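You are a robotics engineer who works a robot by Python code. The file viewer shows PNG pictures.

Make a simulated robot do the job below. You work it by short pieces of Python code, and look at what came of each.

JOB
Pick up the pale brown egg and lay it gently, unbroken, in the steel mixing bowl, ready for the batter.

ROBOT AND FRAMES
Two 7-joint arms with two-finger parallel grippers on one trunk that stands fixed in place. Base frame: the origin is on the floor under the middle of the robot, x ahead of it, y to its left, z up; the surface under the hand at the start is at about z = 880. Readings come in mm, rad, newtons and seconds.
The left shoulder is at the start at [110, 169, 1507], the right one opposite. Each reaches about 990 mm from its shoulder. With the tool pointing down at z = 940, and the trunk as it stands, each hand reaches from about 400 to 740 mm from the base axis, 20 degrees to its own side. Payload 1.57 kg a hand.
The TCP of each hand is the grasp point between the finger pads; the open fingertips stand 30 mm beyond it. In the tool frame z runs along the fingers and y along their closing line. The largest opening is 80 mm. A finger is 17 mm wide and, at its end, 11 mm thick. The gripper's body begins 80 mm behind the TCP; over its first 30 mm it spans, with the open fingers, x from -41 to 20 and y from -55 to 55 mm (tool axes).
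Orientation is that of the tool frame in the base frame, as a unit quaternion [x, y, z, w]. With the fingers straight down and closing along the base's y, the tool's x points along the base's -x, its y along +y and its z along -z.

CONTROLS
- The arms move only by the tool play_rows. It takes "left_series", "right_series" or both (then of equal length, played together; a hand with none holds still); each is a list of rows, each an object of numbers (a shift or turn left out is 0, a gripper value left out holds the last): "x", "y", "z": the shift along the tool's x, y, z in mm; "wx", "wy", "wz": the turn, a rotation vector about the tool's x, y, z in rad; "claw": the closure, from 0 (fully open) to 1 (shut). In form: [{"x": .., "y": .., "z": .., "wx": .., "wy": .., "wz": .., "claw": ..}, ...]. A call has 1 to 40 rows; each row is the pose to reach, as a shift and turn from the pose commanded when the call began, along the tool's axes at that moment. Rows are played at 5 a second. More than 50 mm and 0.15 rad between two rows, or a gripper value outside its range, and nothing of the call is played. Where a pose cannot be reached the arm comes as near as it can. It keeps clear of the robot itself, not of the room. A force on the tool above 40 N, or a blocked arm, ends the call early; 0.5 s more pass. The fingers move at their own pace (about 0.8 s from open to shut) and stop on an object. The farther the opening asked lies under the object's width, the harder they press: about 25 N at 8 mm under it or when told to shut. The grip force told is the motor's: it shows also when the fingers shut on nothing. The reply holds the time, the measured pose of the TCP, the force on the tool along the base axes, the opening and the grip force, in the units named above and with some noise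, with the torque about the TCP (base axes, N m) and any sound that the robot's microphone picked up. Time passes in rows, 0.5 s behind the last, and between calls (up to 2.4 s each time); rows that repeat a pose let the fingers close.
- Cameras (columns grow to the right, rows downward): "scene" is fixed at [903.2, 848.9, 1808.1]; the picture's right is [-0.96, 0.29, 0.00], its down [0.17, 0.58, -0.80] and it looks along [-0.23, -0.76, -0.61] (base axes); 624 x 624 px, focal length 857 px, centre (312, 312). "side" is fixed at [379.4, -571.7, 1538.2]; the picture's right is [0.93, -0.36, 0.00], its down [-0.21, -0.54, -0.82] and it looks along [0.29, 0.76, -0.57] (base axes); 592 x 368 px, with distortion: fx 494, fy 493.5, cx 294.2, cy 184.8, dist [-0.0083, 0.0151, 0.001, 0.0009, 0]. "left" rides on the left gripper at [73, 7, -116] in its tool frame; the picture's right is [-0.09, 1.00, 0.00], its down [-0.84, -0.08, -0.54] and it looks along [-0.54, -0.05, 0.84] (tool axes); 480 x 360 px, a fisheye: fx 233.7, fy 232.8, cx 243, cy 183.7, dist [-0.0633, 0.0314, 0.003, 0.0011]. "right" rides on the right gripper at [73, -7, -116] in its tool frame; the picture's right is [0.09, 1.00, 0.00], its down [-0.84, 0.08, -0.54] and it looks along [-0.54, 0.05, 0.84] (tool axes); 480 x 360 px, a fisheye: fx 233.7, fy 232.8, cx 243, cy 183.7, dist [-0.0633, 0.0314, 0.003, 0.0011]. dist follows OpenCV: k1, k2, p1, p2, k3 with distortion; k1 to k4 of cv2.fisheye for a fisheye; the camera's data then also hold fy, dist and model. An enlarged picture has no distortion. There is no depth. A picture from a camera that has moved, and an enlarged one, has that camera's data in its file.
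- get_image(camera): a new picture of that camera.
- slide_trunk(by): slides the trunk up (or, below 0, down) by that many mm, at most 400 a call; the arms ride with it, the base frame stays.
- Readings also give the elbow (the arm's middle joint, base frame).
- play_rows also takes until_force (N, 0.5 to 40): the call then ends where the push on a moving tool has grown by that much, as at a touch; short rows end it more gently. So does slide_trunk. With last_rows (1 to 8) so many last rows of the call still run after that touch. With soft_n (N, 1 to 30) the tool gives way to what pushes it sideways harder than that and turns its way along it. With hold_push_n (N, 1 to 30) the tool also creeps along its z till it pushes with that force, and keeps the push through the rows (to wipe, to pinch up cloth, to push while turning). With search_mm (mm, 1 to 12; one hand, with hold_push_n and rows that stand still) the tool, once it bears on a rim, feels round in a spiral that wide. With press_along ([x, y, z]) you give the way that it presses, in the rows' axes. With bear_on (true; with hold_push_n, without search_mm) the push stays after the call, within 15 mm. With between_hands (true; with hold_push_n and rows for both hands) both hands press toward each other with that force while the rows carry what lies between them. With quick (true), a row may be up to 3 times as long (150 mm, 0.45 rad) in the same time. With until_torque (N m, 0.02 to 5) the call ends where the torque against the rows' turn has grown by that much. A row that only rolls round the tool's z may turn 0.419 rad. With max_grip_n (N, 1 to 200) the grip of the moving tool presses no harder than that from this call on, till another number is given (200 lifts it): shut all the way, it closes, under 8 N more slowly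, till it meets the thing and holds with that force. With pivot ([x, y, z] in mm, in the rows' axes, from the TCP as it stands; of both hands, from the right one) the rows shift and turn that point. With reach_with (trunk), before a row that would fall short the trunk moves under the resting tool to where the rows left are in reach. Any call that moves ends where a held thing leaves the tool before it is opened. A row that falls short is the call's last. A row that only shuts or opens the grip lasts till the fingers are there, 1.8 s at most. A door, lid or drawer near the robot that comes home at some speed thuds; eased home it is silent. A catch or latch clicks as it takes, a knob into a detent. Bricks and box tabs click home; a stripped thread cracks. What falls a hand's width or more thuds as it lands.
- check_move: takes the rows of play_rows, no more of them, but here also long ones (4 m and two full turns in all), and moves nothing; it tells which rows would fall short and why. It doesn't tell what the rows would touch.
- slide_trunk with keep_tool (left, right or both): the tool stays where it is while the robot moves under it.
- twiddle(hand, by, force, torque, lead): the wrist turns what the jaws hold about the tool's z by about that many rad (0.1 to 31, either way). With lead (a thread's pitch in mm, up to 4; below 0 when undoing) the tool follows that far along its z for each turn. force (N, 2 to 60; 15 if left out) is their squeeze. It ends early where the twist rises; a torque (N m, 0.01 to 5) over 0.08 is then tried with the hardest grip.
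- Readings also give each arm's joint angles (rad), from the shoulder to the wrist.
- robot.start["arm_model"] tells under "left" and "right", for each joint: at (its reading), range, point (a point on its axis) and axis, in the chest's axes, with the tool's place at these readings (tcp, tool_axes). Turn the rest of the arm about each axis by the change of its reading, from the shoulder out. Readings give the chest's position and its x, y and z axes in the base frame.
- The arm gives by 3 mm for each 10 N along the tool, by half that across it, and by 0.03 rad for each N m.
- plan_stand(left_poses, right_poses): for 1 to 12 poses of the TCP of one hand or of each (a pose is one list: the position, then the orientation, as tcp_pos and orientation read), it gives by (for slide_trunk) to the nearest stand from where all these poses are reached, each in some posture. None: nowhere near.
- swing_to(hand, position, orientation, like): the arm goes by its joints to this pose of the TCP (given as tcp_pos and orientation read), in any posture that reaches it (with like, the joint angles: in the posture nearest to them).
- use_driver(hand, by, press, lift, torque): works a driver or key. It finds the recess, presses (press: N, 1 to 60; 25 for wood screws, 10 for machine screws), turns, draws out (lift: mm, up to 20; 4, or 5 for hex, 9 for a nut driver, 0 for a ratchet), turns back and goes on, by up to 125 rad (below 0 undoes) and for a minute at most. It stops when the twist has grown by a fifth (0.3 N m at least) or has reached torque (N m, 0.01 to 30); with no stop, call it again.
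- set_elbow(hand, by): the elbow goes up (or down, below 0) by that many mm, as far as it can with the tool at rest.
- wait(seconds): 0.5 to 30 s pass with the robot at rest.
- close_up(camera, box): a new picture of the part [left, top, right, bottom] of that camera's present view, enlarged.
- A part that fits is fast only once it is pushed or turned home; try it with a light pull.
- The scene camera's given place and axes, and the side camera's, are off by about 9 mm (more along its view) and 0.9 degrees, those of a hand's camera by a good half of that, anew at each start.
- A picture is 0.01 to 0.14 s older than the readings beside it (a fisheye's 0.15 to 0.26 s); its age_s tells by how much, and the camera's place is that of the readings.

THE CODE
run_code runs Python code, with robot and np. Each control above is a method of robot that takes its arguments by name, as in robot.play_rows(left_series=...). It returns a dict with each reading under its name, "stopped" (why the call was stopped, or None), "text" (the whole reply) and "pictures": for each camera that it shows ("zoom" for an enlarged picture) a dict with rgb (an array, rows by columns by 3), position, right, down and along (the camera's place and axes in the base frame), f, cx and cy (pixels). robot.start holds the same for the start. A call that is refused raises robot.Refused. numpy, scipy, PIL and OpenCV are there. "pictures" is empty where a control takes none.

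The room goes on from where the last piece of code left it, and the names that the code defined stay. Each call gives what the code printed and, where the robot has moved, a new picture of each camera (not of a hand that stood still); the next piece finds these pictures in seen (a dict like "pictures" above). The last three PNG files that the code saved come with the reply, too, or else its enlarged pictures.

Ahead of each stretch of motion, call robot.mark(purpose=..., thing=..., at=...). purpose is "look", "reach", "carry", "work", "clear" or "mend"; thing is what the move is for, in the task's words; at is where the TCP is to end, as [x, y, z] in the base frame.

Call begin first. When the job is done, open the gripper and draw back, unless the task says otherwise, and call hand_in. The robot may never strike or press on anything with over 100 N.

Request:
begin()

```text
The code runs in /workdir/runs/start0.
time: 0.0
left_tcp_pos: [631.2, 330.1, 1177.6]
left_orientation: [0.0, 1.0, 0.0, 0.0]
left_wrist_force: [-0.7, 0.6, 0.6]
left_torque: [-0.02, 0.02, 0.02]
left_opening: 80.0
left_grip_force: 0.0
left_joint angles: [1.175, 0.548, -0.576, 0.113, 0.073, -0.684, 0.009]
left_elbow: [434.3, 331.8, 1399.0]
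right_tcp_pos: [658.0, -275.3, 1224.7]
right_orientation: [0.0, 1.0, 0.0, -0.001]
right_wrist_force: [0.4, 0.6, 0.4]
right_torque: [0.01, -0.01, 0.01]
right_opening: 79.9
right_grip_force: 0.0
right_joint angles: [0.983, 0.642, -0.499, 0.056, 0.325, -0.656, 0.115]
right_elbow: [461.3, -299.3, 1456.1]
trunk travel left (down, up): [-820.0, 70.0]
chest position: [5.0, 0.7, 1420.9]
chest axes: [[1.0, 0.0, -0.0032], [0.0, 1.0, -0.0001], [0.0032, 0.0001, 1.0]]
at 0 s; pictures: scene, right, left, side
```

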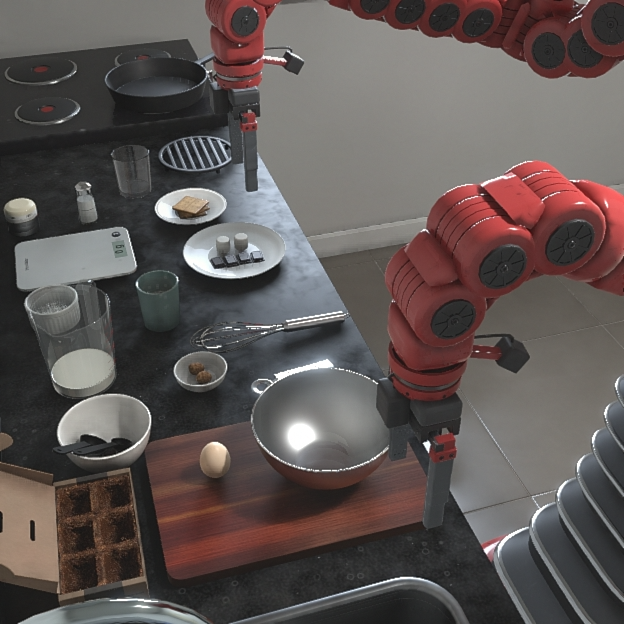

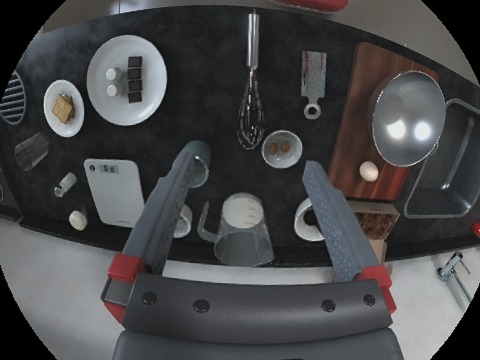

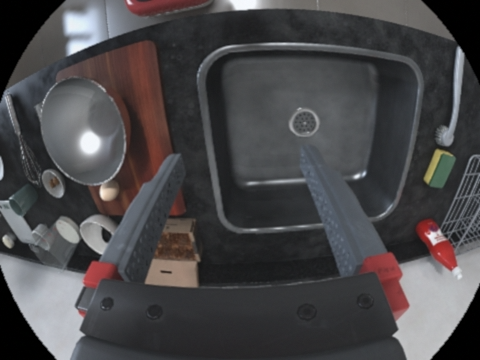

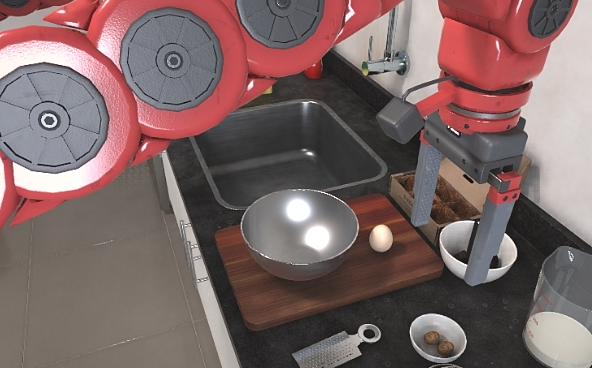

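```python
import cv2
from PIL import Image
print(robot.start.keys())
for k,p in robot.start['pictures'].items():
    print(k,{a:(b if a!='rgb' else b.shape) for a,b in p.items()})
Z={}
Z['scene']=robot.close_up(camera='scene',box=[165,410,265,510])['pictures']['zoom']
Z['side']=robot.close_up(camera='side',box=[335,195,425,285])['pictures']['zoom']
Z['right']=robot.close_up(camera='right',box=[330,130,410,210])['pictures']['zoom']
Z['left']=robot.close_up(camera='left',box=[70,150,150,230])['pictures']['zoom']
for k,p in Z.items():
    print(k,{a:(b if a!='rgb' else b.shape) for a,b in p.items()})
for k in ['scene','side','right']:
    Image.fromarray(Z[k]['rgb']).save(f'z_{k}.png')
```

```text
dict_keys(['stopped', 'text', 'time', 'left_tcp_pos', 'left_orientation', 'left_wrist_force', 'left_torque', 'left_opening', 'left_grip_force', 'left_joint angles', 'left_elbow', 'right_tcp_pos', 'right_orientation', 'right_wrist_force', 'right_torque', 'right_opening', 'right_grip_force', 'right_joint angles', 'right_elbow', 'trunk travel left (down, up)', 'chest position', 'chest axes', 'pictures', 'arm_model'])
scene {'position': array([ 903.2,  848.9, 1808.1]), 'right': array([-0.9579,  0.2871,  0.    ]), 'down': array([ 0.174 ,  0.5804, -0.7956]), 'along': array([-0.2284, -0.762 , -0.6059]), 'f': 857.2, 'cx': 312.0, 'cy': 312.0, 'age_s': 0.1, 'rgb': (624, 624, 3)}
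right {'position': array([ 585.2, -282.5, 1341.2]), 'right': array([-0.0927,  0.9957, -0.    ]), 'down': array([0.8376, 0.078 , 0.5407]), 'along': array([ 0.5384,  0.0502, -0.8413]), 'f': 233.7, 'cx': 243.0, 'cy': 183.7, 'fy': 232.8, 'dist': array([-0.0633,  0.0314,  0.003 ,  0.0011]), 'model': 'fisheye', 'age_s': 0.207, 'rgb': (360, 480, 3)}
left {'position': array([ 559.2,  336.9, 1292.3]), 'right': array([ 9.090e-02,  9.959e-01, -9.000e-04]), 'down': array([ 0.8371, -0.0759,  0.5417]), 'along': array([ 0.5394, -0.05  , -0.8406]), 'f': 233.7, 'cx': 243.0, 'cy': 183.7, 'fy': 232.8, 'dist': array([-0.0633,  0.0314,  0.003 ,  0.0011]), 'model': 'fisheye', 'age_s': 0.162, 'rgb': (360, 480, 3)}
side {'position': array([ 379.4, -571.7, 1538.2]), 'right': array([ 0.9334, -0.3589,  0.    ]), 'down': array([-0.2063, -0.5366, -0.8183]), 'along': array([ 0.2937,  0.7637, -0.5749]), 'f': 494.0, 'cx': 294.2, 'cy': 184.8, 'fy': 493.5, 'dist': array([-0.0083,  0.0151,  0.001 ,  0.0009,  0.    ]), 'model': 'radial', 'age_s': 0.056, 'rgb': (368, 592, 3)}
scene {'position': array([ 903.2,  848.9, 1808.1]), 'right': array([-0.9579,  0.2871,  0.    ]), 'down': array([ 0.174 ,  0.5804, -0.7956]), 'along': array([-0.2284, -0.762 , -0.6059]), 'f': 5349.0, 'cx': 917.3, 'cy': -611.5, 'age_s': 0.1, 'rgb': (624, 624, 3)}
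side {'position': array([ 379.4, -571.7, 1538.2]), 'right': array([ 0.9334, -0.3589,  0.    ]), 'down': array([-0.2063, -0.5366, -0.8183]), 'along': array([ 0.2937,  0.7637, -0.5749]), 'f': 2046.7, 'cx': -59.5, 'cy': -42.2, 'age_s': 0.056, 'rgb': (373, 592, 3)}
right {'position': array([ 585.2, -282.5, 1341.2]), 'right': array([-0.0927,  0.9957, -0.    ]), 'down': array([0.8376, 0.078 , 0.5407]), 'along': array([ 0.5384,  0.0502, -0.8413]), 'f': 906.9, 'cx': -358.1, 'cy': 310.2, 'age_s': 0.207, 'rgb': (480, 480, 3)}
left {'position': array([ 559.2,  336.9, 1292.3]), 'right': array([ 9.090e-02,  9.959e-01, -9.000e-04]), 'down': array([ 0.8371, -0.0759,  0.5417]), 'along': array([ 0.5394, -0.05  , -0.8406]), 'f': 882.2, 'cx': 854.7, 'cy': 207.8, 'age_s': 0.162, 'rgb': (480, 480, 3)}
at 0 s; pictures: z_scene.png, z_side.png, z_right.png
```

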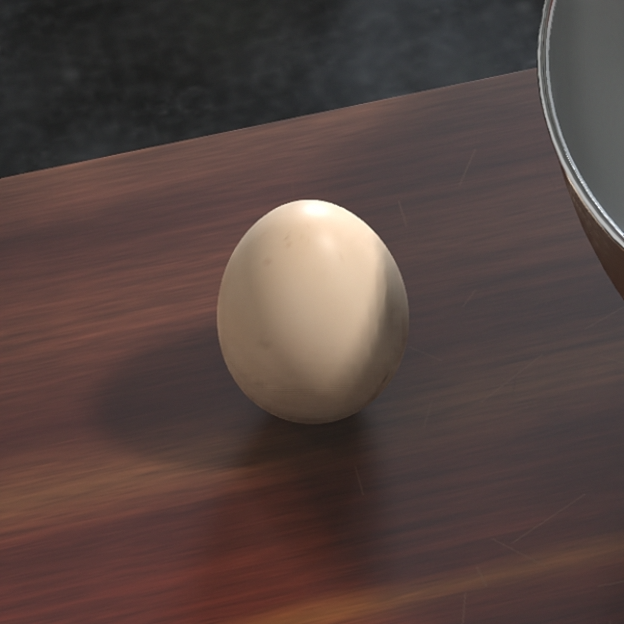

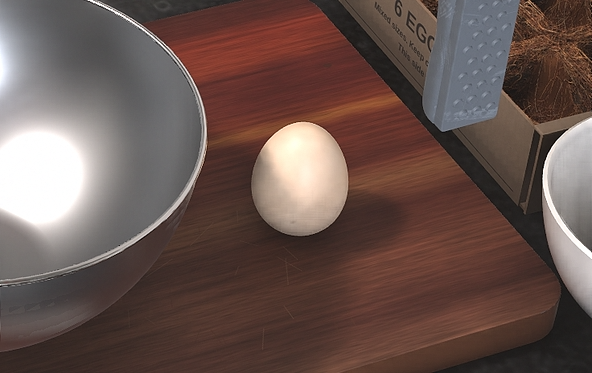

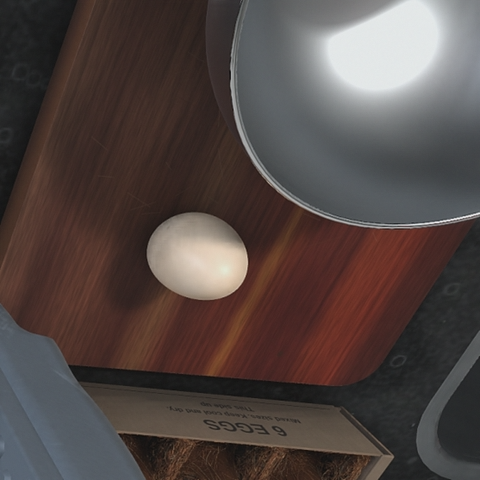

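```python
Image.fromarray(Z['left']['rgb']).save('z_left.png')
B={}
B['scene']=robot.close_up(camera='scene',box=[235,340,405,510])['pictures']['zoom']
B['side']=robot.close_up(camera='side',box=[215,180,385,290])['pictures']['zoom']
B['right']=robot.close_up(camera='right',box=[350,60,460,175])['pictures']['zoom']
B['left']=robot.close_up(camera='left',box=[25,65,150,195])['pictures']['zoom']
for k in ['scene','side']:
    Image.fromarray(B[k]['rgb']).save(f'b_{k}.png')
def ray(p,u,v):
    d=p['along']+p['right']*(u-p['cx'])/p['f']+p['down']*(v-p['cy'])/p.get('fy',p['f'])
    return p['position'],d/np.linalg.norm(d)
def tri(rs):
    A=np.zeros((3,3));b=np.zeros(3)
    for o,d in rs:
        M=np.eye(3)-np.outer(d,d);A+=M;b+=M@o
    x=np.linalg.solve(A,b)
    return x,[np.round((np.eye(3)-np.outer(d,d))@(x-o),1) for o,d in rs]
x,r=tri([ray(Z['scene'],313,312),ray(Z['side'],300,179),ray(Z['right'],197.5,256)])
print(x,r)
for k,w,h in [('scene',191,224),('side',97,114)]:
    p=Z[k];dep=(x-p['position'])@p['along'];print(k,dep,w*dep/p['f'],h*dep/p['f'])
```

```text
[790.5745666   26.97987951 923.68379098] [array([-5.6,  2.6, -1.7]), array([ 5.5, -0.1,  3.5]), array([ 0. , -2.4, -1.8])]
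scene 1187.8945618520347 42.41687442769464 49.74544435499267
side 931.2591627570646 44.13550534393671 51.870593909368914
at 0 s; pictures: z_left.png, b_scene.png, b_side.png
```

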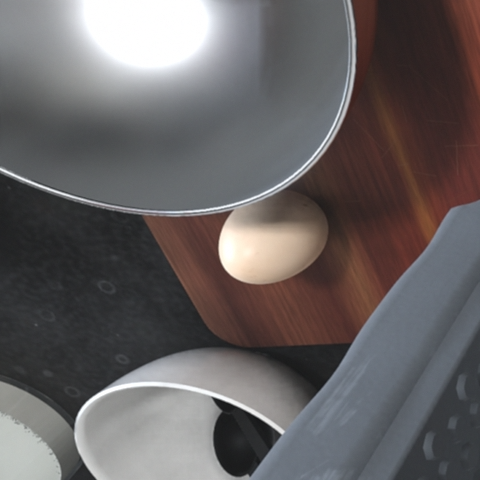

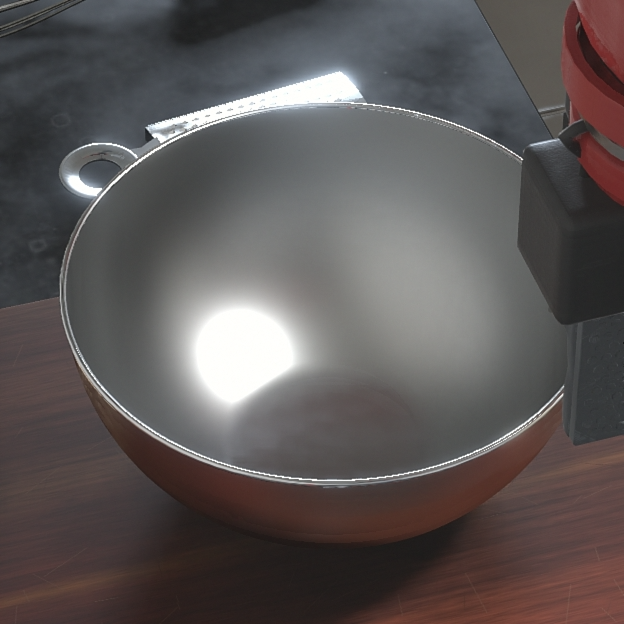

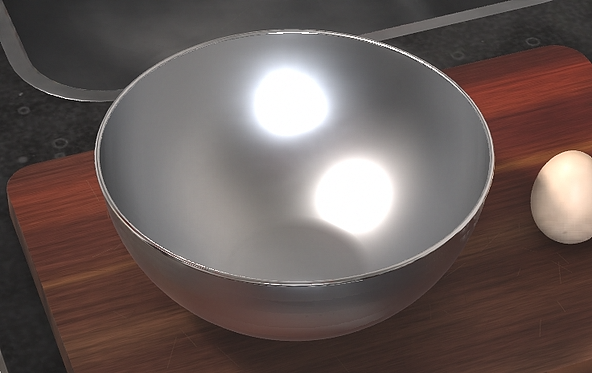

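```python
for k in ['right','left']:
    Image.fromarray(B[k]['rgb']).save(f'b_{k}.png')
x,r=tri([ray(Z['scene'],313,312),ray(Z['side'],300,179),ray(Z['right'],197.5,256),ray(Z['left'],273.5,237)])
print(x,r)
print(robot.start['arm_model'])
```

```text
[788.4989258   24.34747572 925.38385565] [array([-7.6,  0.4,  0.5]), array([ 5. , -0.4,  2.9]), array([-0.8, -3.1, -2.7]), array([ 3.3,  3.2, -0.7])]
{'left': {'at': [1.17443, 0.54734, -0.57509, 0.1138, 0.07365, -0.68382, 0.00925], 'range': [[-2.46091, 2.46091], [-0.41888, 0.64577], [-0.62832, 0.62832], [-0.29671, 0.64577], [-2.86234, 2.86234], [-0.68068, 0.68068], [-3.00197, 3.00197]], 'point': [[105.2, 169.2, 85.9], [137.0, 244.0, -74.5], [206.6, 329.4, -66.8], [430.4, 332.1, -20.8], [481.3, 331.6, 6.1], [622.6, 330.3, -24.1], [623.0, 330.3, -84.1]], 'axis': [[-0.0032, -0.0001, 1.0], [2.7674, -1.1582, 0.0087], [-0.0613, -0.1313, 1.9947], [0.1013, -3.9903, -0.2596], [-0.8839, 0.008, -0.4676], [-0.0272, -2.9999, 0.0003], [-0.0058, 0.0001, 1.0]], 'slides': [False, False, False, False, False, False, False], 'tcp': [623.9, 330.3, -239.1], 'tool_axes': [[-1.0, -0.0002, -0.0058], [-0.0002, 1.0, -0.0001], [0.0058, -0.0001, -1.0]]}, 'right': {'at': [0.98262, 0.64228, -0.49847, 0.0555, 0.32393, -0.65677, 0.11484], 'range': [[-2.46091, 2.46091], [-0.41888, 0.64577], [-0.62832, 0.62832], [-0.29671, 0.64577], [-2.86234, 2.86234], [-0.68068, 0.68068], [-3.00197, 3.00197]], 'point': [[105.2, -169.6, 85.9], [155.4, -244.2, -61.3], [234.5, -313.3, -23.4], [455.3, -298.0, 38.6], [507.9, -291.9, 61.3], [648.2, -275.7, 23.0], [648.6, -275.7, -37.0]], 'axis': [[0.0032, 0.0001, -1.0], [-2.4957, -1.6647, -0.0082], [0.3931, -0.58, -1.8733], [-0.0636, -3.8243, 1.1708], [0.9131, 0.1054, 0.3938], [0.3438, -2.9802, 0.0003], [0.0055, 0.0005, -1.0]],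 'slides': [False, False, False, False, False, False, False], 'tcp': [649.4, -275.6, -192.0], 'tool_axes': [[-1.0, -0.0001, -0.0055], [-0.0001, 1.0, 0.0005], [0.0055, 0.0005, -1.0]]}}
at 0 s; pictures: b_right.png, b_left.png
```

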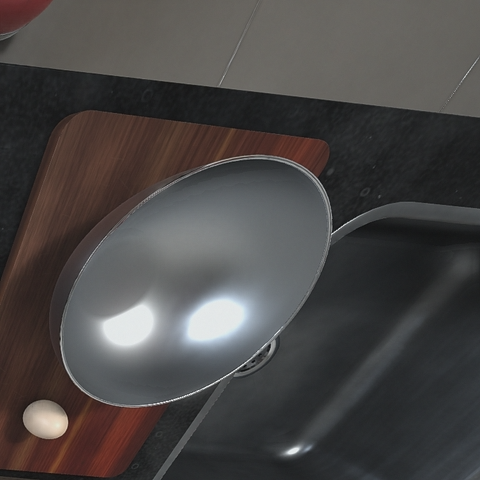

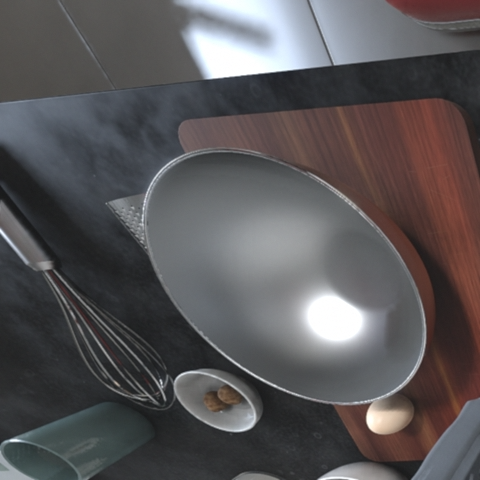

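```python
from scipy.optimize import least_squares
from scipy.spatial.transform import Rotation as Rot
rim={'scene':[(62,295),(75,240),(110,185),(160,143),(240,112),(320,103),(400,111),(470,131),(520,159),(562,393),(500,438),(420,472),(335,483),(250,474),(170,446),(110,401),(75,352)],
'side':[(96,158),(110,112),(150,70),(220,39),(292,31),(370,41),(440,73),(480,117),(493,163),(478,212),(430,254),(370,277),(305,284),(230,276),(160,249),(115,208)],
'right':[(250,156),(300,165),(326,195),(331,230),(315,282),(280,332),(230,374),(180,398),(135,406),(90,395),(62,345),(75,290),(110,235),(160,189),(205,165)],
'left':[(220,149),(170,163),(144,215),(160,280),(200,333),(260,379),(345,404),(400,388),(426,335),(410,275),(370,220),(310,174),(265,155)]}
eggpx={'scene':(313,312),'side':(300,179),'right':(197.5,256),'left':(273.5,237)}
cams=['scene','side','right','left']
def pert(p,d):
    R=Rot.from_rotvec(d[3:]).as_matrix()
    q=dict(p);q['position']=p['position']+d[:3]
    for a in ['right','down','along']:q[a]=R@p[a]
    return q
def proj(p,X):
    d=np.atleast_2d(X)-p['position'];z=d@p['along']
    return np.stack([p['cx']+p['f']*(d@p['right'])/z,p['cy']+p.get('fy',p['f'])*(d@p['down'])/z],-1)
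def onz(p,u,v,z):
    o,d=ray(p,u,v);return o+d*(z-o[2])/d[2]
def res(t):
    c=t[:3];r=t[3];e=t[4:7];out=[]
    for i,k in enumerate(cams):
        d=t[7+6*i:13+6*i]
        s=1 if i<2 else .55
        out+=list(d[:3]/(6*s))+list(d[3:]/(0.009*s))
        p=pert(B[k],d)
        for u,v in rim[k]:
            out.append((np.linalg.norm(onz(p,u,v,c[2])-c)-r)/0.8)
        o,dd=ray(pert(Z[k],d),*eggpx[k]);out+=list(np.cross(dd,e-o)/0.7)
    return np.array(out)
t0=np.r_[660,60,980,90,788,24,925,np.zeros(24)]
s=least_squares(res,t0,x_scale='jac');t=s.x
print(t[:7].round(1),s.cost);print(t[7:].reshape(4,6).round(4))
print(np.sqrt(np.diag(np.linalg.inv(s.jac.T@s.jac)))[:7])
D={k:t[7+6*i:13+6*i] for i,k in enumerate(cams)}
# board corners
print(tri([ray(pert(B['right'],D['right']),72,114),ray(pert(B['left'],D['left']),180,124)]))
print(tri([ray(pert(B['right'],D['right']),327,143),ray(pert(B['left'],D['left']),455,104),ray(pert(B['side'],D['side']),10,178)]))
# bowl floor far edge
for z in (895,900,905):
    print(z,[onz(pert(B['scene'],D['scene']),u,v,z).round(0) for u,v in [(232,440),(325,368),(415,425)]],[onz(pert(B['side'],D['side']),u,v,z).round(0) for u,v in [(231,268),(298,220),(368,262)]])
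```

```text
[633.   50.5 989.2 100.1 785.1  25.3 928.2] 23.16954398593209
[[-2.09940e+00  3.26670e+00  3.64530e+00 -2.00000e-03 -5.40000e-03
  -1.61000e-02]
 [ 4.00880e+00  1.30086e+01 -5.02970e+00 -3.90000e-03 -7.40000e-03
  -2.00000e-04]
 [-2.64230e+00 -4.68830e+00  1.09860e+00  3.30000e-03  4.50000e-03
   1.60000e-03]
 [ 2.06460e+00 -2.35000e-01 -6.79900e-01 -1.10000e-03  4.10000e-03
   4.90000e-03]]
[2.51108717 2.17045385 3.0786888  0.44692825 2.79857095 2.2995163
 3.41842718]
(array([506.07690006, -52.58453192, 892.44876426]), [array([-1.6, -0. ,  0.3]), array([ 1.6,  0. , -0.3])])
(array([509.12514671, 184.58413876, 894.78692258]), [array([3.3, 1.3, 0.8]), array([-2.6, -0.4,  0.5]), array([-0.7, -0.9, -1.2])])
895 [array([667.,  32., 895.]), array([620.,   6., 895.]), array([596.,  46., 895.])] [array([605.,  71., 895.]), array([653.,  94., 895.]), array([677.,  49., 895.])]
900 [array([668.,  36., 900.]), array([622.,  10., 900.]), array([598.,  51., 900.])] [array([603.,  66., 900.]), array([651.,  89., 900.]), array([675.,  45., 900.])]
905 [array([670.,  41., 905.]), array([623.,  15., 905.]), array([599.,  55., 905.])] [array([601.,  61., 905.]), array([649.,  84., 905.]), array([672.,  40., 905.])]
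at 0 s; pictures: none, as the robot has not moved
```

```python
def outline(p,c,rx,ry):
    im=np.ascontiguousarray(p['rgb'][:,:,::-1])
    m=np.zeros(im.shape[:2],np.uint8)
    cc=(int(c[0]),int(c[1]))
    cv2.ellipse(m,cc,(int(rx*1.15),int(ry*1.15)),0,0,360,2,-1)
    cv2.ellipse(m,cc,(int(rx*1.0),int(ry*1.0)),0,0,360,3,-1)
    cv2.ellipse(m,cc,(int(rx*.9),int(ry*.9)),0,0,360,1,-1)
    cv2.grabCut(im,m,None,np.zeros((1,65)),np.zeros((1,65)),4,cv2.GC_INIT_WITH_MASK)
    mm=((m==1)|(m==3)).astype(np.uint8)
    cs,_=cv2.findContours(mm,cv2.RETR_EXTERNAL,cv2.CHAIN_APPROX_NONE)
    return max(cs,key=len)[:,0,:].astype(float)
sz={'scene':(95,112),'side':(48,57),'right':(50,44),'left':(54,46)}
OL={k:outline(Z[k],eggpx[k],*sz[k]) for k in cams}
tiles=[]
for k in cams:
    im=Z[k]['rgb'].copy()
    for u,v in OL[k][::3].astype(int): im[v,u]=(0,255,0)
    c=eggpx[k];h=int(max(sz[k])*1.3)
    tiles.append(cv2.resize(im[int(c[1])-h:int(c[1])+h,int(c[0])-h:int(c[0])+h],(350,350)))
Image.fromarray(np.hstack(tiles)).save('ol.png')
def eres(q,views):
    a,b=q[0],q[1];ax=Rot.from_rotvec([q[2],q[3],0]).apply([0,0,1])
    S=np.eye(3)/a+np.outer(ax,ax)*(1/b-1/a);out=[]
    for i,(p,ol) in enumerate(views):
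        c=t[4:7]+q[4+2*i]*p['right']+q[5+2*i]*p['down']
        for u,v in ol[::max(1,len(ol)//60)]:
            o,d=ray(p,u+.5,v+.5);o2=S@(o-c);d2=S@d;d2/=np.linalg.norm(d2)
            out.append((np.linalg.norm(np.cross(o2,d2))-1)*a)
    return np.array(out)
views=[(pert(Z[k],D[k]),OL[k]) for k in cams]
for init in [(0,0),(1.57,0),(0,1.57)]:
    s2=least_squares(eres,np.r_[21.5,28,init,np.zeros(8)],args=(views,),loss='soft_l1',f_scale=.5)
    print(s2.cost,s2.x.round(2),Rot.from_rotvec([s2.x[2],s2.x[3],0]).apply([0,0,1]).round(2))
```

```text
15.005701127293154 [ 2.092e+01  2.801e+01  2.000e-02 -3.000e-02 -1.400e-01  9.200e-01
  2.100e-01  3.800e-01 -5.300e-01 -2.300e-01 -1.400e-01  1.300e-01] [-0.03 -0.02  1.  ]
100.46294954242386 [ 2.160e+01  2.533e+01  1.540e+00 -5.600e-01 -3.000e-02  8.400e-01
  6.000e-02  3.700e-01  1.800e-01 -1.000e-02  1.200e-01  1.200e+00] [-0.34 -0.94 -0.07]
15.005701127370463 [20.92 28.01 -1.72  2.58 -0.14  0.92  0.21  0.38 -0.53 -0.23 -0.14  0.13] [ 0.03  0.02 -1.  ]
at 0 s; pictures: ol.png
```

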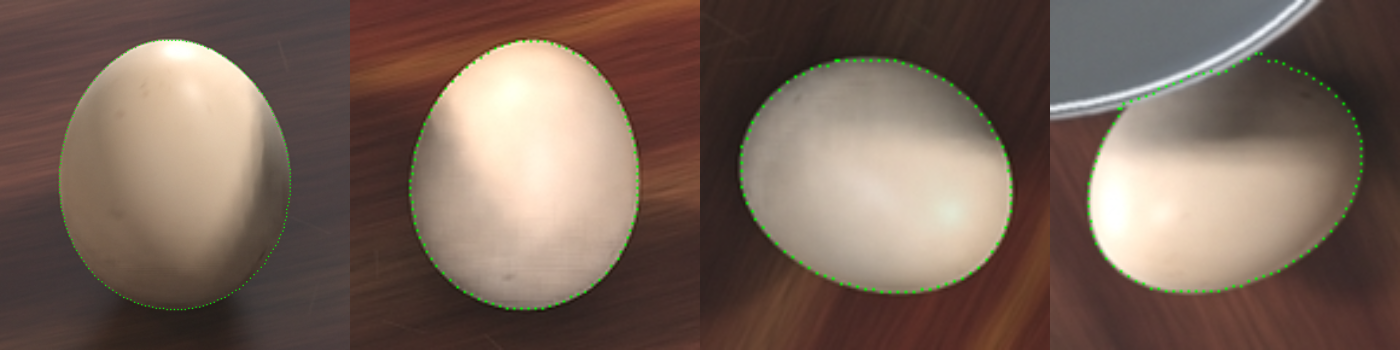

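```python
def Q(yaw=0,lean=0):
    return (Rot.from_euler('z',yaw)*Rot.from_euler('y',-lean)*Rot.from_quat([0,1,0,0])).as_quat()
for hand in ['left','right']:
  for yaw in ([0,-.3] if hand=='left' else [0,.3]):
    q=list(Q(yaw))
    poses=[[785,25,1060]+q,[785,25,938]+q,[633,50,1060]+q,[633,50,935]+q]
    r=robot.plan_stand(**{hand+'_poses':poses});print(hand,yaw,r['text'])
def row(p0,q0,p,q,claw=None):
    R0=Rot.from_quat(q0);d=R0.inv().apply(np.array(p,float)-p0);w=(R0.inv()*Rot.from_quat(q)).as_rotvec()
    r=dict(zip(['x','y','z','wx','wy','wz'],map(float,np.r_[d,w])))
    if claw is not None:r['claw']=float(claw)
    return r
for hand in ['left','right']:
    p0=np.array(robot.start[hand+'_tcp_pos']);q0=robot.start[hand+'_orientation']
    rows=[row(p0,q0,p,Q()) for p in [[785,25,1060],[785,25,938],[785,25,1060],[633,50,1060],[633,50,935]]]
    print(hand,robot.check_move(**{hand+'_series':rows})['text'])
```

```text
left 0 by: None
left -0.3 by: None
right 0 by: None
right 0.3 by: None
left left hand would fall short: row 1, 2, 3, 4 (row 1: the arm can't take that pose from this posture; short by 125.0 mm and 0.0 rad; another posture of the arm reaches the last pose; with reach_with the robot looks for a place from which the rows are in reach)
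right right hand would fall short: row 1, 2, 3, 4 (row 1: the arm can't take that pose from this posture; short by 158.0 mm and 0.0 rad; another posture of the arm reaches the last pose; with reach_with the robot looks for a place from which the rows are in reach)
at 0 s; pictures: scene, side
```

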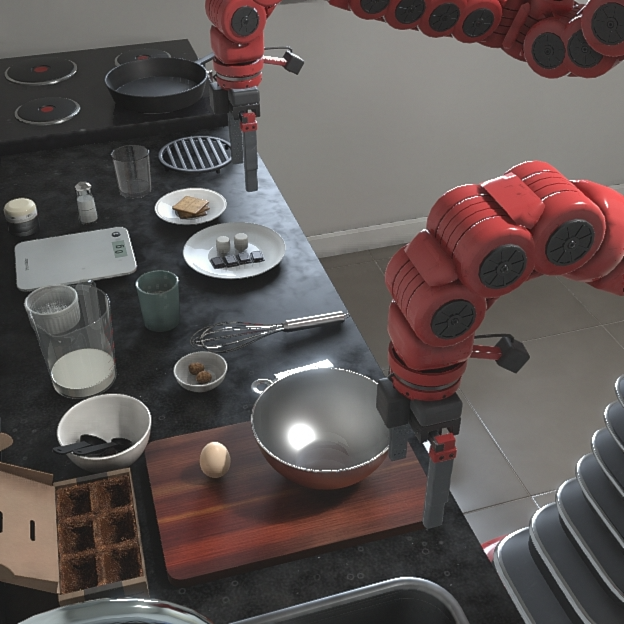

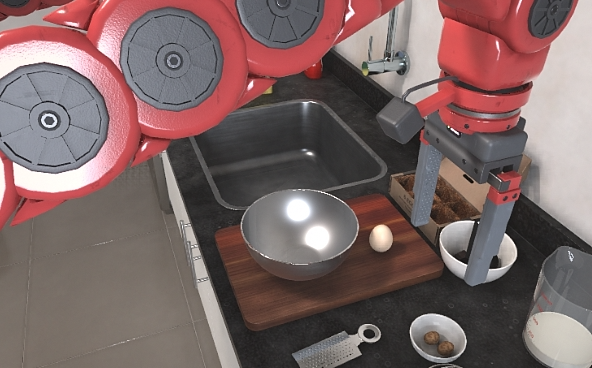

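```python
AM=robot.start['arm_model'];CH=np.array(robot.start['chest position']);CA=np.array(robot.start['chest axes']).T
def fk(hand,j,dz=0,pts=False):
    m=AM[hand];R=np.eye(3);T=np.zeros(3);P=[]
    for i in range(7):
        p=np.array(m['point'][i]);a=np.array(m['axis'][i])
        P.append(R@p+T)
        Ri=Rot.from_rotvec(a*(j[i]-m['at'][i])).as_matrix()
        T=T+R@(p-Ri@p);R=R@Ri
    tcp=R@np.array(m['tcp'])+T;Rt=R@np.array(m['tool_axes']).T
    o=CH+[0,0,dz]
    if pts:return np.array([CA@p+o for p in P])
    return CA@tcp+o,CA@Rt
print(fk('left',robot.start['left_joint angles']))
for hand in ['left','right']:
  for yaw in ([0,-.4,-.8,-1.2] if hand=='left' else [0,.4,.8,1.2]):
    for lean in [.15,.3,.45,.6]:
        q=list(Q(yaw,lean))
        a=robot.plan_stand(**{hand+'_poses':[[785,25,938]+q]})['by']
        b=robot.plan_stand(**{hand+'_poses':[[785,25,938]+q,[775,30,1045]+q]})['by']
        print(hand,yaw,lean,a,b)
```

```text
(array([ 627.33701554,  331.03615344, 1179.63486136]), array([[-1.00002153e+00,  7.85531806e-04, -4.82775435e-04],
       [ 7.84746696e-04,  9.99997346e-01,  2.17912747e-03],
       [ 4.84467187e-04,  2.17988251e-03, -1.00001946e+00]]))
left 0 0.15 None None
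left 0 0.3 -200.0 -200.0
left 0 0.45 -300.0 -200.0
left 0 0.6 -200.0 -200.0
left -0.4 0.15 None None
left -0.4 0.3 -200.0 -200.0
left -0.4 0.45 -300.0 -200.0
left -0.4 0.6 -200.0 -200.0
left -0.8 0.15 None None
left -0.8 0.3 None None
left -0.8 0.45 -300.0 -200.0
left -0.8 0.6 -300.0 -200.0
left -1.2 0.15 None None
left -1.2 0.3 None None
left -1.2 0.45 None None
left -1.2 0.6 None None
right 0 0.15 None None
right 0 0.3 None None
right 0 0.45 -300.0 -200.0
right 0 0.6 -200.0 -200.0
right 0.4 0.15 None None
right 0.4 0.3 None None
right 0.4 0.45 -300.0 -300.0
right 0.4 0.6 -200.0 -200.0
right 0.8 0.15 None None
right 0.8 0.3 None None
right 0.8 0.45 -300.0 -200.0
right 0.8 0.6 -300.0 -300.0
right 1.2 0.15 None None
right 1.2 0.3 None None
right 1.2 0.45 None None
right 1.2 0.6 None None
at 0 s; pictures: scene, side
```

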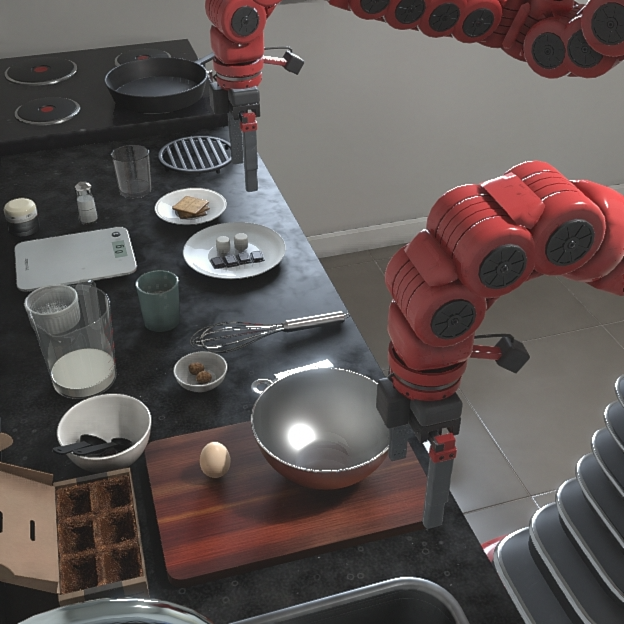

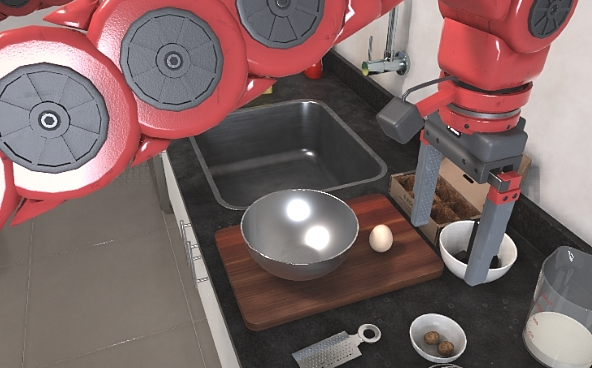

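```python
def ik(hand,p,q,dz,j0=None,margin=0.02):
    m=AM[hand];rg=np.array(m['range']);lo=rg[:,0]+margin;hi=rg[:,1]-margin
    j0=np.clip(np.array(m['at'] if j0 is None else j0),lo+1e-4,hi-1e-4);Rq=Rot.from_quat(q)
    def f(j):
        pp,R=fk(hand,j,dz)
        return np.r_[pp-p,200*(Rot.from_matrix(R)*Rq.inv()).as_rotvec(),0.5*(j-j0)]
    s=least_squares(f,j0,bounds=(lo,hi));return s.x,np.linalg.norm(s.fun[:6])
for dz in [-160,-200,-230]:
  for yaw in [-.2,-.4]:
    for lean in [.25,.3,.35,.4]:
        j=None;es=[]
        for p in [[770,30,1040],[785,25,935],[770,30,1050],[645,50,1050],[645,50,932]]:
            j,e=ik('left',np.array(p),Q(yaw,lean),dz,j);es.append(round(e,1))
            if p[2]==935:jg=j
        print(dz,yaw,lean,es,jg.round(2))
S=robot.start['pictures'];ps=pert(S['scene'],D['scene'])
for n,uv,z in [('cup base',(161,320),880),('cup top',(157,282),960),('plate',(234,250),895),('marsh',(241,238),915),('whisk',(250,332),895),('white bowl',(104,425),950),('carton',(130,470),930),('carton2',(146,580),930)]:
    print(n,onz(ps,*uv,z).round(0))
```

```text
-160 -0.2 0.25 [np.float64(10.5), np.float64(20.5), np.float64(11.3), np.float64(0.0), np.float64(0.0)] [-0.05  0.46 -0.09  0.15 -0.04 -0.55  0.  ]
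-160 -0.2 0.3 [np.float64(3.2), np.float64(13.5), np.float64(4.1), np.float64(0.0), np.float64(0.0)] [-0.05  0.45 -0.09  0.15 -0.04 -0.55  0.  ]
-160 -0.2 0.35 [np.float64(0.0), np.float64(6.6), np.float64(0.0), np.float64(32.1), np.float64(0.0)] [-0.05  0.45 -0.09  0.15 -0.04 -0.54  0.  ]
-160 -0.2 0.4 [np.float64(0.0), np.float64(0.0), np.float64(0.0), np.float64(39.5), np.float64(0.7)] [ 0.01  0.45 -0.13  0.15 -0.07 -0.52  0.02]
-160 -0.4 0.25 [np.float64(11.2), np.float64(21.2), np.float64(12.1), np.float64(15.5), np.float64(0.0)] [-0.03  0.45 -0.08  0.15  0.02 -0.56 -0.21]
-160 -0.4 0.3 [np.float64(4.1), np.float64(14.4), np.float64(5.0), np.float64(22.5), np.float64(0.0)] [-0.03  0.45 -0.08  0.15  0.03 -0.55 -0.21]
-160 -0.4 0.35 [np.float64(0.0), np.float64(7.6), np.float64(0.0), np.float64(29.4), np.float64(0.0)] [-0.02  0.45 -0.08  0.15  0.04 -0.54 -0.22]
-160 -0.4 0.4 [np.float64(0.0), np.float64(0.9), np.float64(0.0), np.float64(36.3), np.float64(0.0)] [-0.02  0.45 -0.08  0.15  0.06 -0.53 -0.22]
-200 -0.2 0.25 [np.float64(14.6), np.float64(19.1), np.float64(15.9), np.float64(0.0), np.float64(0.0)] [-0.05  0.48 -0.09  0.15 -0.03 -0.58  0.01]
-200 -0.2 0.3 [np.float64(7.3), np.float64(12.0), np.float64(8.6), np.float64(0.0), np.float64(0.0)] [-0.05  0.48 -0.09  0.15 -0.03 -0.57  0.01]
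-200 -0.2 0.35 [np.float64(0.1), np.float64(4.9), np.float64(1.3), np.float64(0.0), np.float64(0.0)] [-0.05  0.48 -0.09  0.15 -0.03 -0.56  0.01]
-200 -0.2 0.4 [np.float64(0.0), np.float64(0.0), np.float64(0.0), np.float64(36.0), np.float64(23.8)] [ 0.09  0.48 -0.2   0.15 -0.09 -0.55  0.06]
-200 -0.4 0.25 [np.float64(15.3), np.float64(19.8), np.float64(16.6), np.float64(11.7), np.float64(3.7)] [-0.03  0.48 -0.08  0.15  0.03 -0.58 -0.2 ]
-200 -0.4 0.3 [np.float64(8.2), np.float64(12.9), np.float64(9.5), np.float64(18.6), np.float64(9.7)] [-0.03  0.48 -0.08  0.15  0.04 -0.57 -0.2 ]
-200 -0.4 0.35 [np.float64(1.1), np.float64(6.0), np.float64(2.4), np.float64(25.7), np.float64(15.4)] [-0.02  0.48 -0.08  0.15  0.06 -0.56 -0.21]
-200 -0.4 0.4 [np.float64(0.0), np.float64(0.0), np.float64(0.0), np.float64(32.7), np.float64(20.7)] [ 0.07  0.47 -0.15  0.15  0.03 -0.55 -0.18]
-230 -0.2 0.25 [np.float64(18.9), np.float64(19.4), np.float64(20.6), np.float64(6.9), np.float64(0.0)] [-0.05  0.5  -0.08  0.15 -0.02 -0.6   0.01]
-230 -0.2 0.3 [np.float64(11.6), np.float64(12.3), np.float64(13.3), np.float64(1.5), np.float64(0.0)] [-0.05  0.5  -0.08  0.15 -0.02 -0.59  0.01]
-230 -0.2 0.35 [np.float64(4.3), np.float64(5.1), np.float64(6.0), np.float64(0.0), np.float64(0.0)] [-0.05  0.5  -0.08  0.15 -0.02 -0.58  0.01]
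-230 -0.2 0.4 [np.float64(0.0), np.float64(0.0), np.float64(0.0), np.float64(33.8), np.float64(33.9)] [ 0.09  0.5  -0.19  0.15 -0.06 -0.56  0.07]
-230 -0.4 0.25 [np.float64(19.7), np.float64(20.1), np.float64(21.4), np.float64(10.8), np.float64(0.0)] [-0.03  0.5  -0.08  0.15  0.04 -0.6  -0.2 ]
-230 -0.4 0.3 [np.float64(12.5), np.float64(13.1), np.float64(14.2), np.float64(6.1), np.float64(0.0)] [-0.03  0.5  -0.08  0.15  0.05 -0.59 -0.2 ]
-230 -0.4 0.35 [np.float64(5.4), np.float64(6.2), np.float64(7.1), np.float64(1.4), np.float64(0.0)] [-0.02  0.5  -0.08  0.15  0.07 -0.58 -0.2 ]
-230 -0.4 0.4 [np.float64(0.0), np.float64(0.0), np.float64(0.0), np.float64(27.6), np.float64(30.8)] [ 0.07  0.5  -0.14  0.15  0.05 -0.57 -0.17]
cup base [ 798. -377.  880.]
cup top [ 795. -380.  960.]
plate [ 626. -535.  895.]
marsh [ 609. -542.  915.]
whisk [ 660. -276.  895.]
white bowl [924. -68. 950.]
carton [901.  10. 930.]
carton2 [907. 193. 930.]
at 0 s; pictures: none, as the robot has not moved
```

```python
p0=np.array(robot.start['left_tcp_pos']);q0=robot.start['left_orientation']
for dz in [150,180]:
  for lean in [.3,.35,.4]:
    q=Q(-.2,lean)
    P=[[765,30,1045],[779,26,940],[772,28,1055],[645,48,1055],[645,48,938],[630,50,1060]]
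    rows=[row(p0,q0,np.array(p)+[0,0,dz],q) for p in P]
    print(dz,lean,robot.check_move(left_series=rows)['text'])
z=robot.close_up(camera='scene',box=[360,320,570,540])['pictures']['zoom']
Image.fromarray(z['rgb']).save('hand.png')
```

```text
150 0.3 left hand would fall short: row 4, 5, 6 (row 4: joint 3, 6 at its end (1 is at the shoulder); short by 40.0 mm and 0.0 rad; no clear posture reaches the last pose from here; it does with the tool turned by [0.052, 0.262, 0.0] rad about the base axes; with reach_with the robot looks for a place from which the rows are in reach)
150 0.35 left hand would fall short: row 4, 5, 6 (row 4: joint 3, 6 at its end (1 is at the shoulder); short by 45.0 mm and 0.0 rad; no clear posture reaches the last pose from here; it does with the tool turned by [0.14, -0.209, 0.07] rad about the base axes; with reach_with the robot looks for a place from which the rows are in reach)
150 0.4 left hand would fall short: row 4, 6 (row 4: joint 3, 6 at its end (1 is at the shoulder); short by 44.0 mm and 0.0 rad; the last pose is in reach with the trunk moved by 50.0 mm; with reach_with the robot looks for a place from which the rows are in reach)
180 0.3 left hand would fall short: row 4, 5, 6 (row 4: joint 3, 6 at its end (1 is at the shoulder); short by 36.0 mm and 0.0 rad; no clear posture reaches the last pose from here; it does with the tool turned by [0.052, 0.262, 0.0] rad about the base axes; with reach_with the robot looks for a place from which the rows are in reach)
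180 0.35 left hand would fall short: row 4, 5, 6 (row 4: joint 3, 6 at its end (1 is at the shoulder); short by 47.0 mm and 0.0 rad; no clear posture reaches the last pose from here; it does with the tool turned by [0.052, 0.262, 0.0] rad about the base axes; with reach_with the robot looks for a place from which the rows are in reach)
180 0.4 left hand would fall short: row 4, 5, 6 (row 4: joint 3, 6 at its end (1 is at the shoulder); short by 53.0 mm and 0.0 rad; no clear posture reaches the last pose from here; it does with the tool turned by [0.122, -0.209, 0.07] rad about the base axes; with reach_with the robot looks for a place from which the rows are in reach)
at 0 s; pictures: scene, side, hand.png
```

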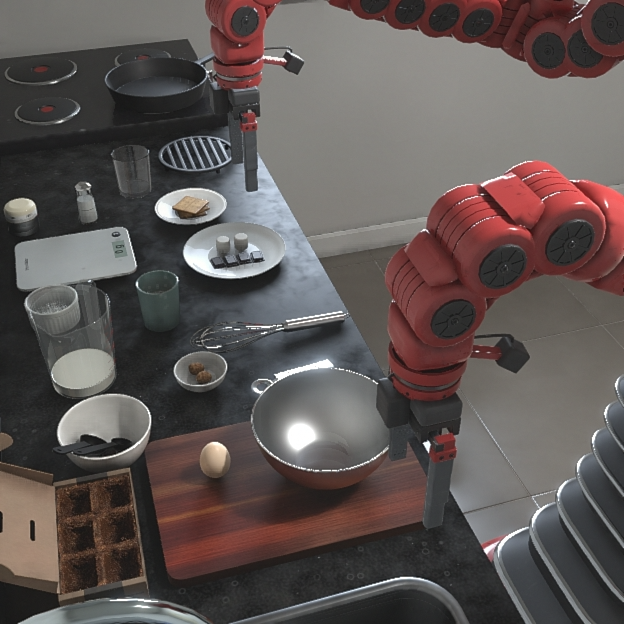

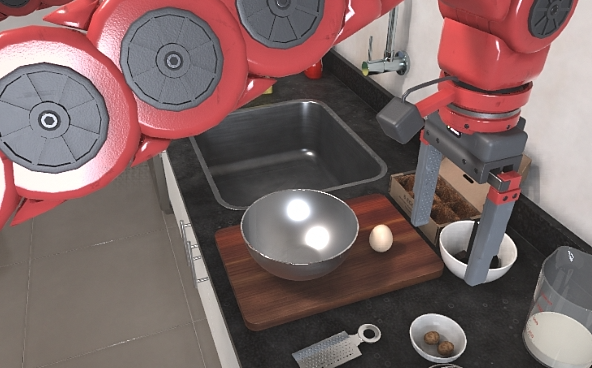

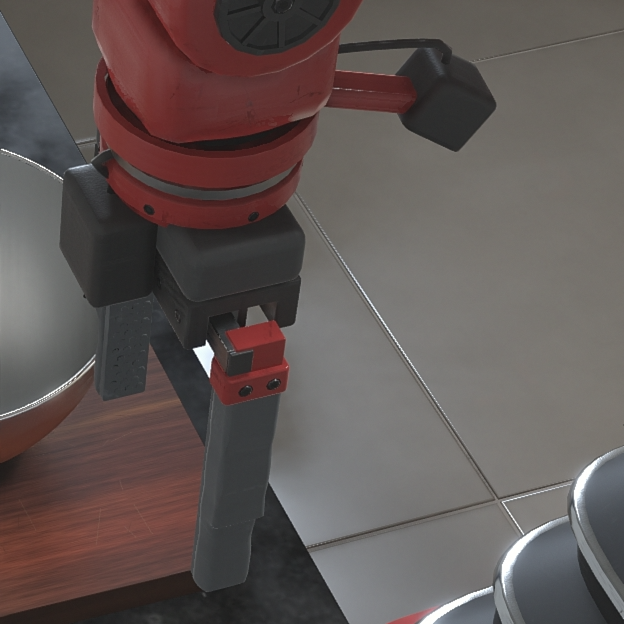

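```python
np.set_printoptions(suppress=True,linewidth=160)
rng=np.random.default_rng(0);rg=np.array(AM['left']['range'])
for dz in [-120,-170]:
  for lean in [0,.15,.3]:
    for p in [[645,48,1055],[645,48,938]]:
        sol=[]
        for n in range(14):
            j0=rng.uniform([-.8,0,-.6,-.3,-1.5,-.68,-1],[1.5,.64,.6,.64,1.5,0,1])
            j,e=ik('left',np.array(p),Q(-.2,lean),dz,j0)
            if e<1:sol.append(j)
        sol=sorted(sol,key=lambda j:j[3])
        print(dz,lean,p,len(sol),*( [sol[0].round(2),sol[-1].round(2)] if sol else []))
for dz in [80,110,140]:
  for lean,l2 in [(.33,0),(.33,.15),(.38,.1),(.38,.25)]:
    q=Q(-.2,lean);q2=Q(-.2,l2)
    P=[([765,30,1045],q),([779,26,938],q),([772,28,1055],q),([640,48,1055],q2),([640,48,935],q2),([635,50,1060],q2)]
    rows=[row(p0,q0,np.array(p)+[0,0,dz],qq) for p,qq in P]
    print(dz,lean,l2,robot.check_move(left_series=rows)['text'][:170])
```

```text
-120 0 [645, 48, 1055] 7 [-0.32  0.63  0.11 -0.07 -0.06 -0.53 -0.09] [-0.71  0.55  0.37  0.09 -0.06 -0.66 -0.26]
-120 0 [645, 48, 938] 14 [-0.22  0.54  0.04 -0.08 -0.   -0.44 -0.06] [-0.71  0.4   0.41  0.17  0.29 -0.66 -0.17]
-120 0.15 [645, 48, 1055] 10 [-0.72  0.63  0.39 -0.03 -0.18 -0.51 -0.24] [-0.92  0.51  0.53  0.14  0.09 -0.66 -0.31]
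-120 0.15 [645, 48, 938] 10 [-0.15  0.57 -0.01 -0.15  0.01 -0.32 -0.03] [-0.8   0.33  0.54  0.24  0.63 -0.66 -0.03]
-120 0.3 [645, 48, 1055] 8 [-0.96  0.63  0.54  0.   -0.17 -0.48 -0.34] [-1.06  0.57  0.61  0.08 -0.01 -0.55 -0.38]
-120 0.3 [645, 48, 938] 8 [-0.14  0.58 -0.02 -0.2   0.02 -0.21 -0.04] [-0.68  0.26  0.56  0.36  0.9  -0.66  0.26]
-170 0 [645, 48, 1055] 5 [-0.56  0.63  0.26  0.02 -0.16 -0.63 -0.19] [-0.56  0.63  0.26  0.02 -0.16 -0.63 -0.19]
-170 0 [645, 48, 938] 14 [ 0.05  0.59 -0.17 -0.09  0.06 -0.46  0.06] [-0.74  0.47  0.42  0.13  0.14 -0.66 -0.24]
-170 0.15 [645, 48, 1055] 10 [-0.83  0.63  0.43  0.05 -0.2  -0.61 -0.3 ] [-0.88  0.59  0.47  0.11 -0.12 -0.66 -0.33]
-170 0.15 [645, 48, 938] 11 [ 0.26  0.61 -0.33 -0.13  0.15 -0.37  0.13] [-0.9   0.4   0.57  0.19  0.43 -0.66 -0.18]
-170 0.3 [645, 48, 1055] 6 [-1.03  0.63  0.56  0.08 -0.19 -0.57 -0.37] [-1.06  0.55  0.61  0.16  0.02 -0.65 -0.36]
-170 0.3 [645, 48, 938] 7 [-0.26  0.62  0.08 -0.2  -0.02 -0.25 -0.09] [-1.03  0.35  0.55 -0.02 -2.52  0.33  2.72]
80 0.33 0 every row is in reach
80 0.33 0.15 left hand would fall short: row 4, 5, 6 (row 4: joint 3, 6 at its end (1 is at the shoulder); short by 22.0 mm and 0.035 rad; no clear posture reaches the last pose from 
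80 0.38 0.1 left hand would fall short: row 4, 5, 6 (row 4: joint 3, 6 at its end (1 is at the shoulder); short by 16.0 mm and 0.035 rad; the last pose is in reach with the trunk mov
80 0.38 0.25 left hand would fall short: row 4, 6 (row 4: joint 3, 6 at its end (1 is at the shoulder); short by 20.0 mm and 0.017 rad; the last pose is in reach with the trunk moved 
110 0.33 0 every row is in reach
110 0.33 0.15 left hand would fall short: row 4, 5, 6 (row 4: joint 3, 6 at its end (1 is at the shoulder); short by 27.0 mm and 0.035 rad; the last pose is in reach with the trunk mov
110 0.38 0.1 left hand would fall short: row 4, 5, 6 (row 4: joint 3, 6 at its end (1 is at the shoulder); short by 18.0 mm and 0.035 rad; the last pose is in reach with the trunk mov
110 0.38 0.25 left hand would fall short: row 4, 5, 6 (row 4: joint 3, 6 at its end (1 is at the shoulder); short by 36.0 mm and 0.035 rad; no clear posture reaches the last pose from 
140 0.33 0 every row is in reach
140 0.33 0.15 left hand would fall short: row 4, 5, 6 (row 4: joint 3, 6 at its end (1 is at the shoulder); short by 24.0 mm and 0.035 rad; no clear posture reaches the last pose from 
140 0.38 0.1 left hand would fall short: row 4, 5, 6 (row 4: joint 3, 6 at its end (1 is at the shoulder); short by 10.0 mm and 0.017 rad; the last pose is in reach with the trunk mov
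140 0.38 0.25 left hand would fall short: row 4, 5, 6 (row 4: joint 3, 6 at its end (1 is at the shoulder); short by 43.0 mm and 0.052 rad; no clear posture reaches the last pose from
at 0 s; pictures: scene, side
```

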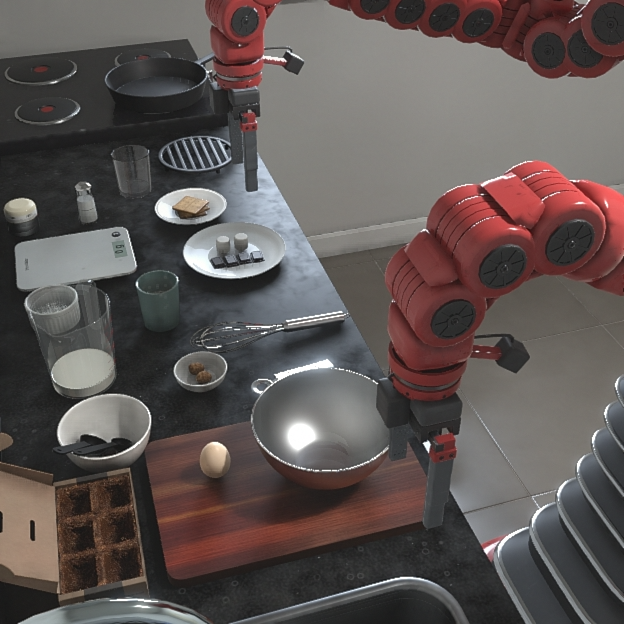

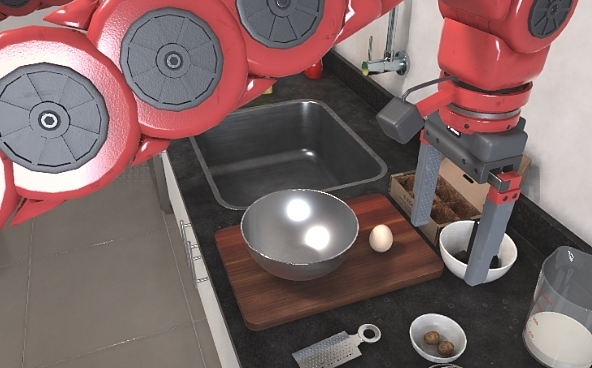

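```python
from scipy.spatial.transform import Slerp
def bez(P,s):
    P=[np.array(p,float) for p in P]
    while len(P)>1:P=[a*(1-s)+b*s for a,b in zip(P,P[1:])]
    return P[0]
def path(pc,qc,ctrl,q1,n,claw=None,rot=(0,1)):
    sl=Slerp([0,1],Rot.from_quat([qc,q1]));rows=[]
    for i in range(1,n+1):
        u=i/n;s=u*u*(3-2*u)
        sr=float(np.clip((s-rot[0])/(rot[1]-rot[0]),0,1))
        rows.append(row(pc,qc,bez([pc]+ctrl,s),sl(sr).as_quat(),None if claw is None else claw[0]+(claw[1]-claw[0])*s))
    return rows
qg=Q(-.2,.37);tz=Rot.from_quat(qg).apply([0,0,1])
egg=np.array([785,25,926.]);G=egg-12*tz;H=G+np.array([-14,3,85])
robot.mark(purpose='reach',thing='pale brown egg',at=[float(v) for v in G])
r=robot.slide_trunk(by=-130);print(r['text'])
pc=np.array(r['left_tcp_pos']);qc=r['left_orientation']
rows=path(pc,qc,[[700,220,1065],[765,70,1075],H],qg,14,claw=(0,.1))
q2=Q(-.2,0)
ck=robot.check_move(left_series=rows+[row(pc,qc,p,q) for p,q in [(G,qg),([770,28,1050],qg),([632,50,1050],q2),([632,50,935],q2)]]);print(ck['text'])
if 'every row' in ck['text']:
    r=robot.play_rows(left_series=rows);print(r['text'],H,qg)
```

```text
time: 2.2
left_tcp_pos: [632.4, 331.4, 1047.4]
left_orientation: [0.0, 1.0, -0.001, -0.001]
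left_wrist_force: [-0.4, 0.4, 0.3]
left_torque: [0.01, 0.02, 0.01]
left_opening: 80.0
left_grip_force: 0.0
left_joint angles: [1.173, 0.55, -0.572, 0.11, 0.082, -0.681, 0.01]
left_elbow: [435.0, 334.0, 1271.4]
right_tcp_pos: [656.4, -275.1, 1093.7]
right_orientation: [0.0, 1.0, 0.0, -0.001]
right_wrist_force: [0.3, 0.1, -1.0]
right_torque: [0.0, -0.03, -0.03]
right_opening: 79.9
right_grip_force: 0.0
right_joint angles: [0.979, 0.641, -0.497, 0.058, 0.319, -0.658, 0.115]
right_elbow: [459.6, -298.1, 1325.5]
trunk travel left (down, up): [-690.0, 200.0]
chest position: [4.1, 0.4, 1291.7]
chest axes: [[1.0, 0.0, -0.003], [0.0, 1.0, -0.0001], [0.003, 0.0001, 1.0]]
every row is in reach
time: 5.6
left_tcp_pos: [765.3, 27.5, 1021.9]
left_orientation: [0.099, 0.978, -0.017, 0.183]
left_wrist_force: [-0.5, -0.2, 0.1]
left_torque: [-0.01, 0.0, 0.03]
left_opening: 73.0
left_grip_force: 0.2
left_joint angles: [0.449, 0.534, -0.45, 0.066, -0.072, -0.497, 0.248]
left_elbow: [497.4, 127.4, 1245.3]
right_tcp_pos: [657.8, -275.3, 1094.1]
right_orientation: [0.0, 1.0, 0.001, -0.001]
right_wrist_force: [0.7, 0.8, 0.7]
right_torque: [0.0, -0.01, 0.04]
right_opening: 79.9
right_grip_force: 0.0
right_joint angles: [0.979, 0.641, -0.496, 0.058, 0.321, -0.658, 0.115]
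right_elbow: [459.9, -297.1, 1325.9]
left joints allow a turn about the tool's z of: [3.142, -2.967]
trunk travel left (down, up): [-690.0, 200.0]
chest position: [4.8, 0.9, 1291.7]
chest axes: [[1.0, 0.0, -0.0035], [0.0, 1.0, 0.0006], [0.0035, -0.0006, 1.0]] [ 766.74711361   28.86210275 1022.18792815] [ 0.09812988  0.97802566 -0.01836401  0.18302757]
at 6 s; pictures: scene, right, left, side
```

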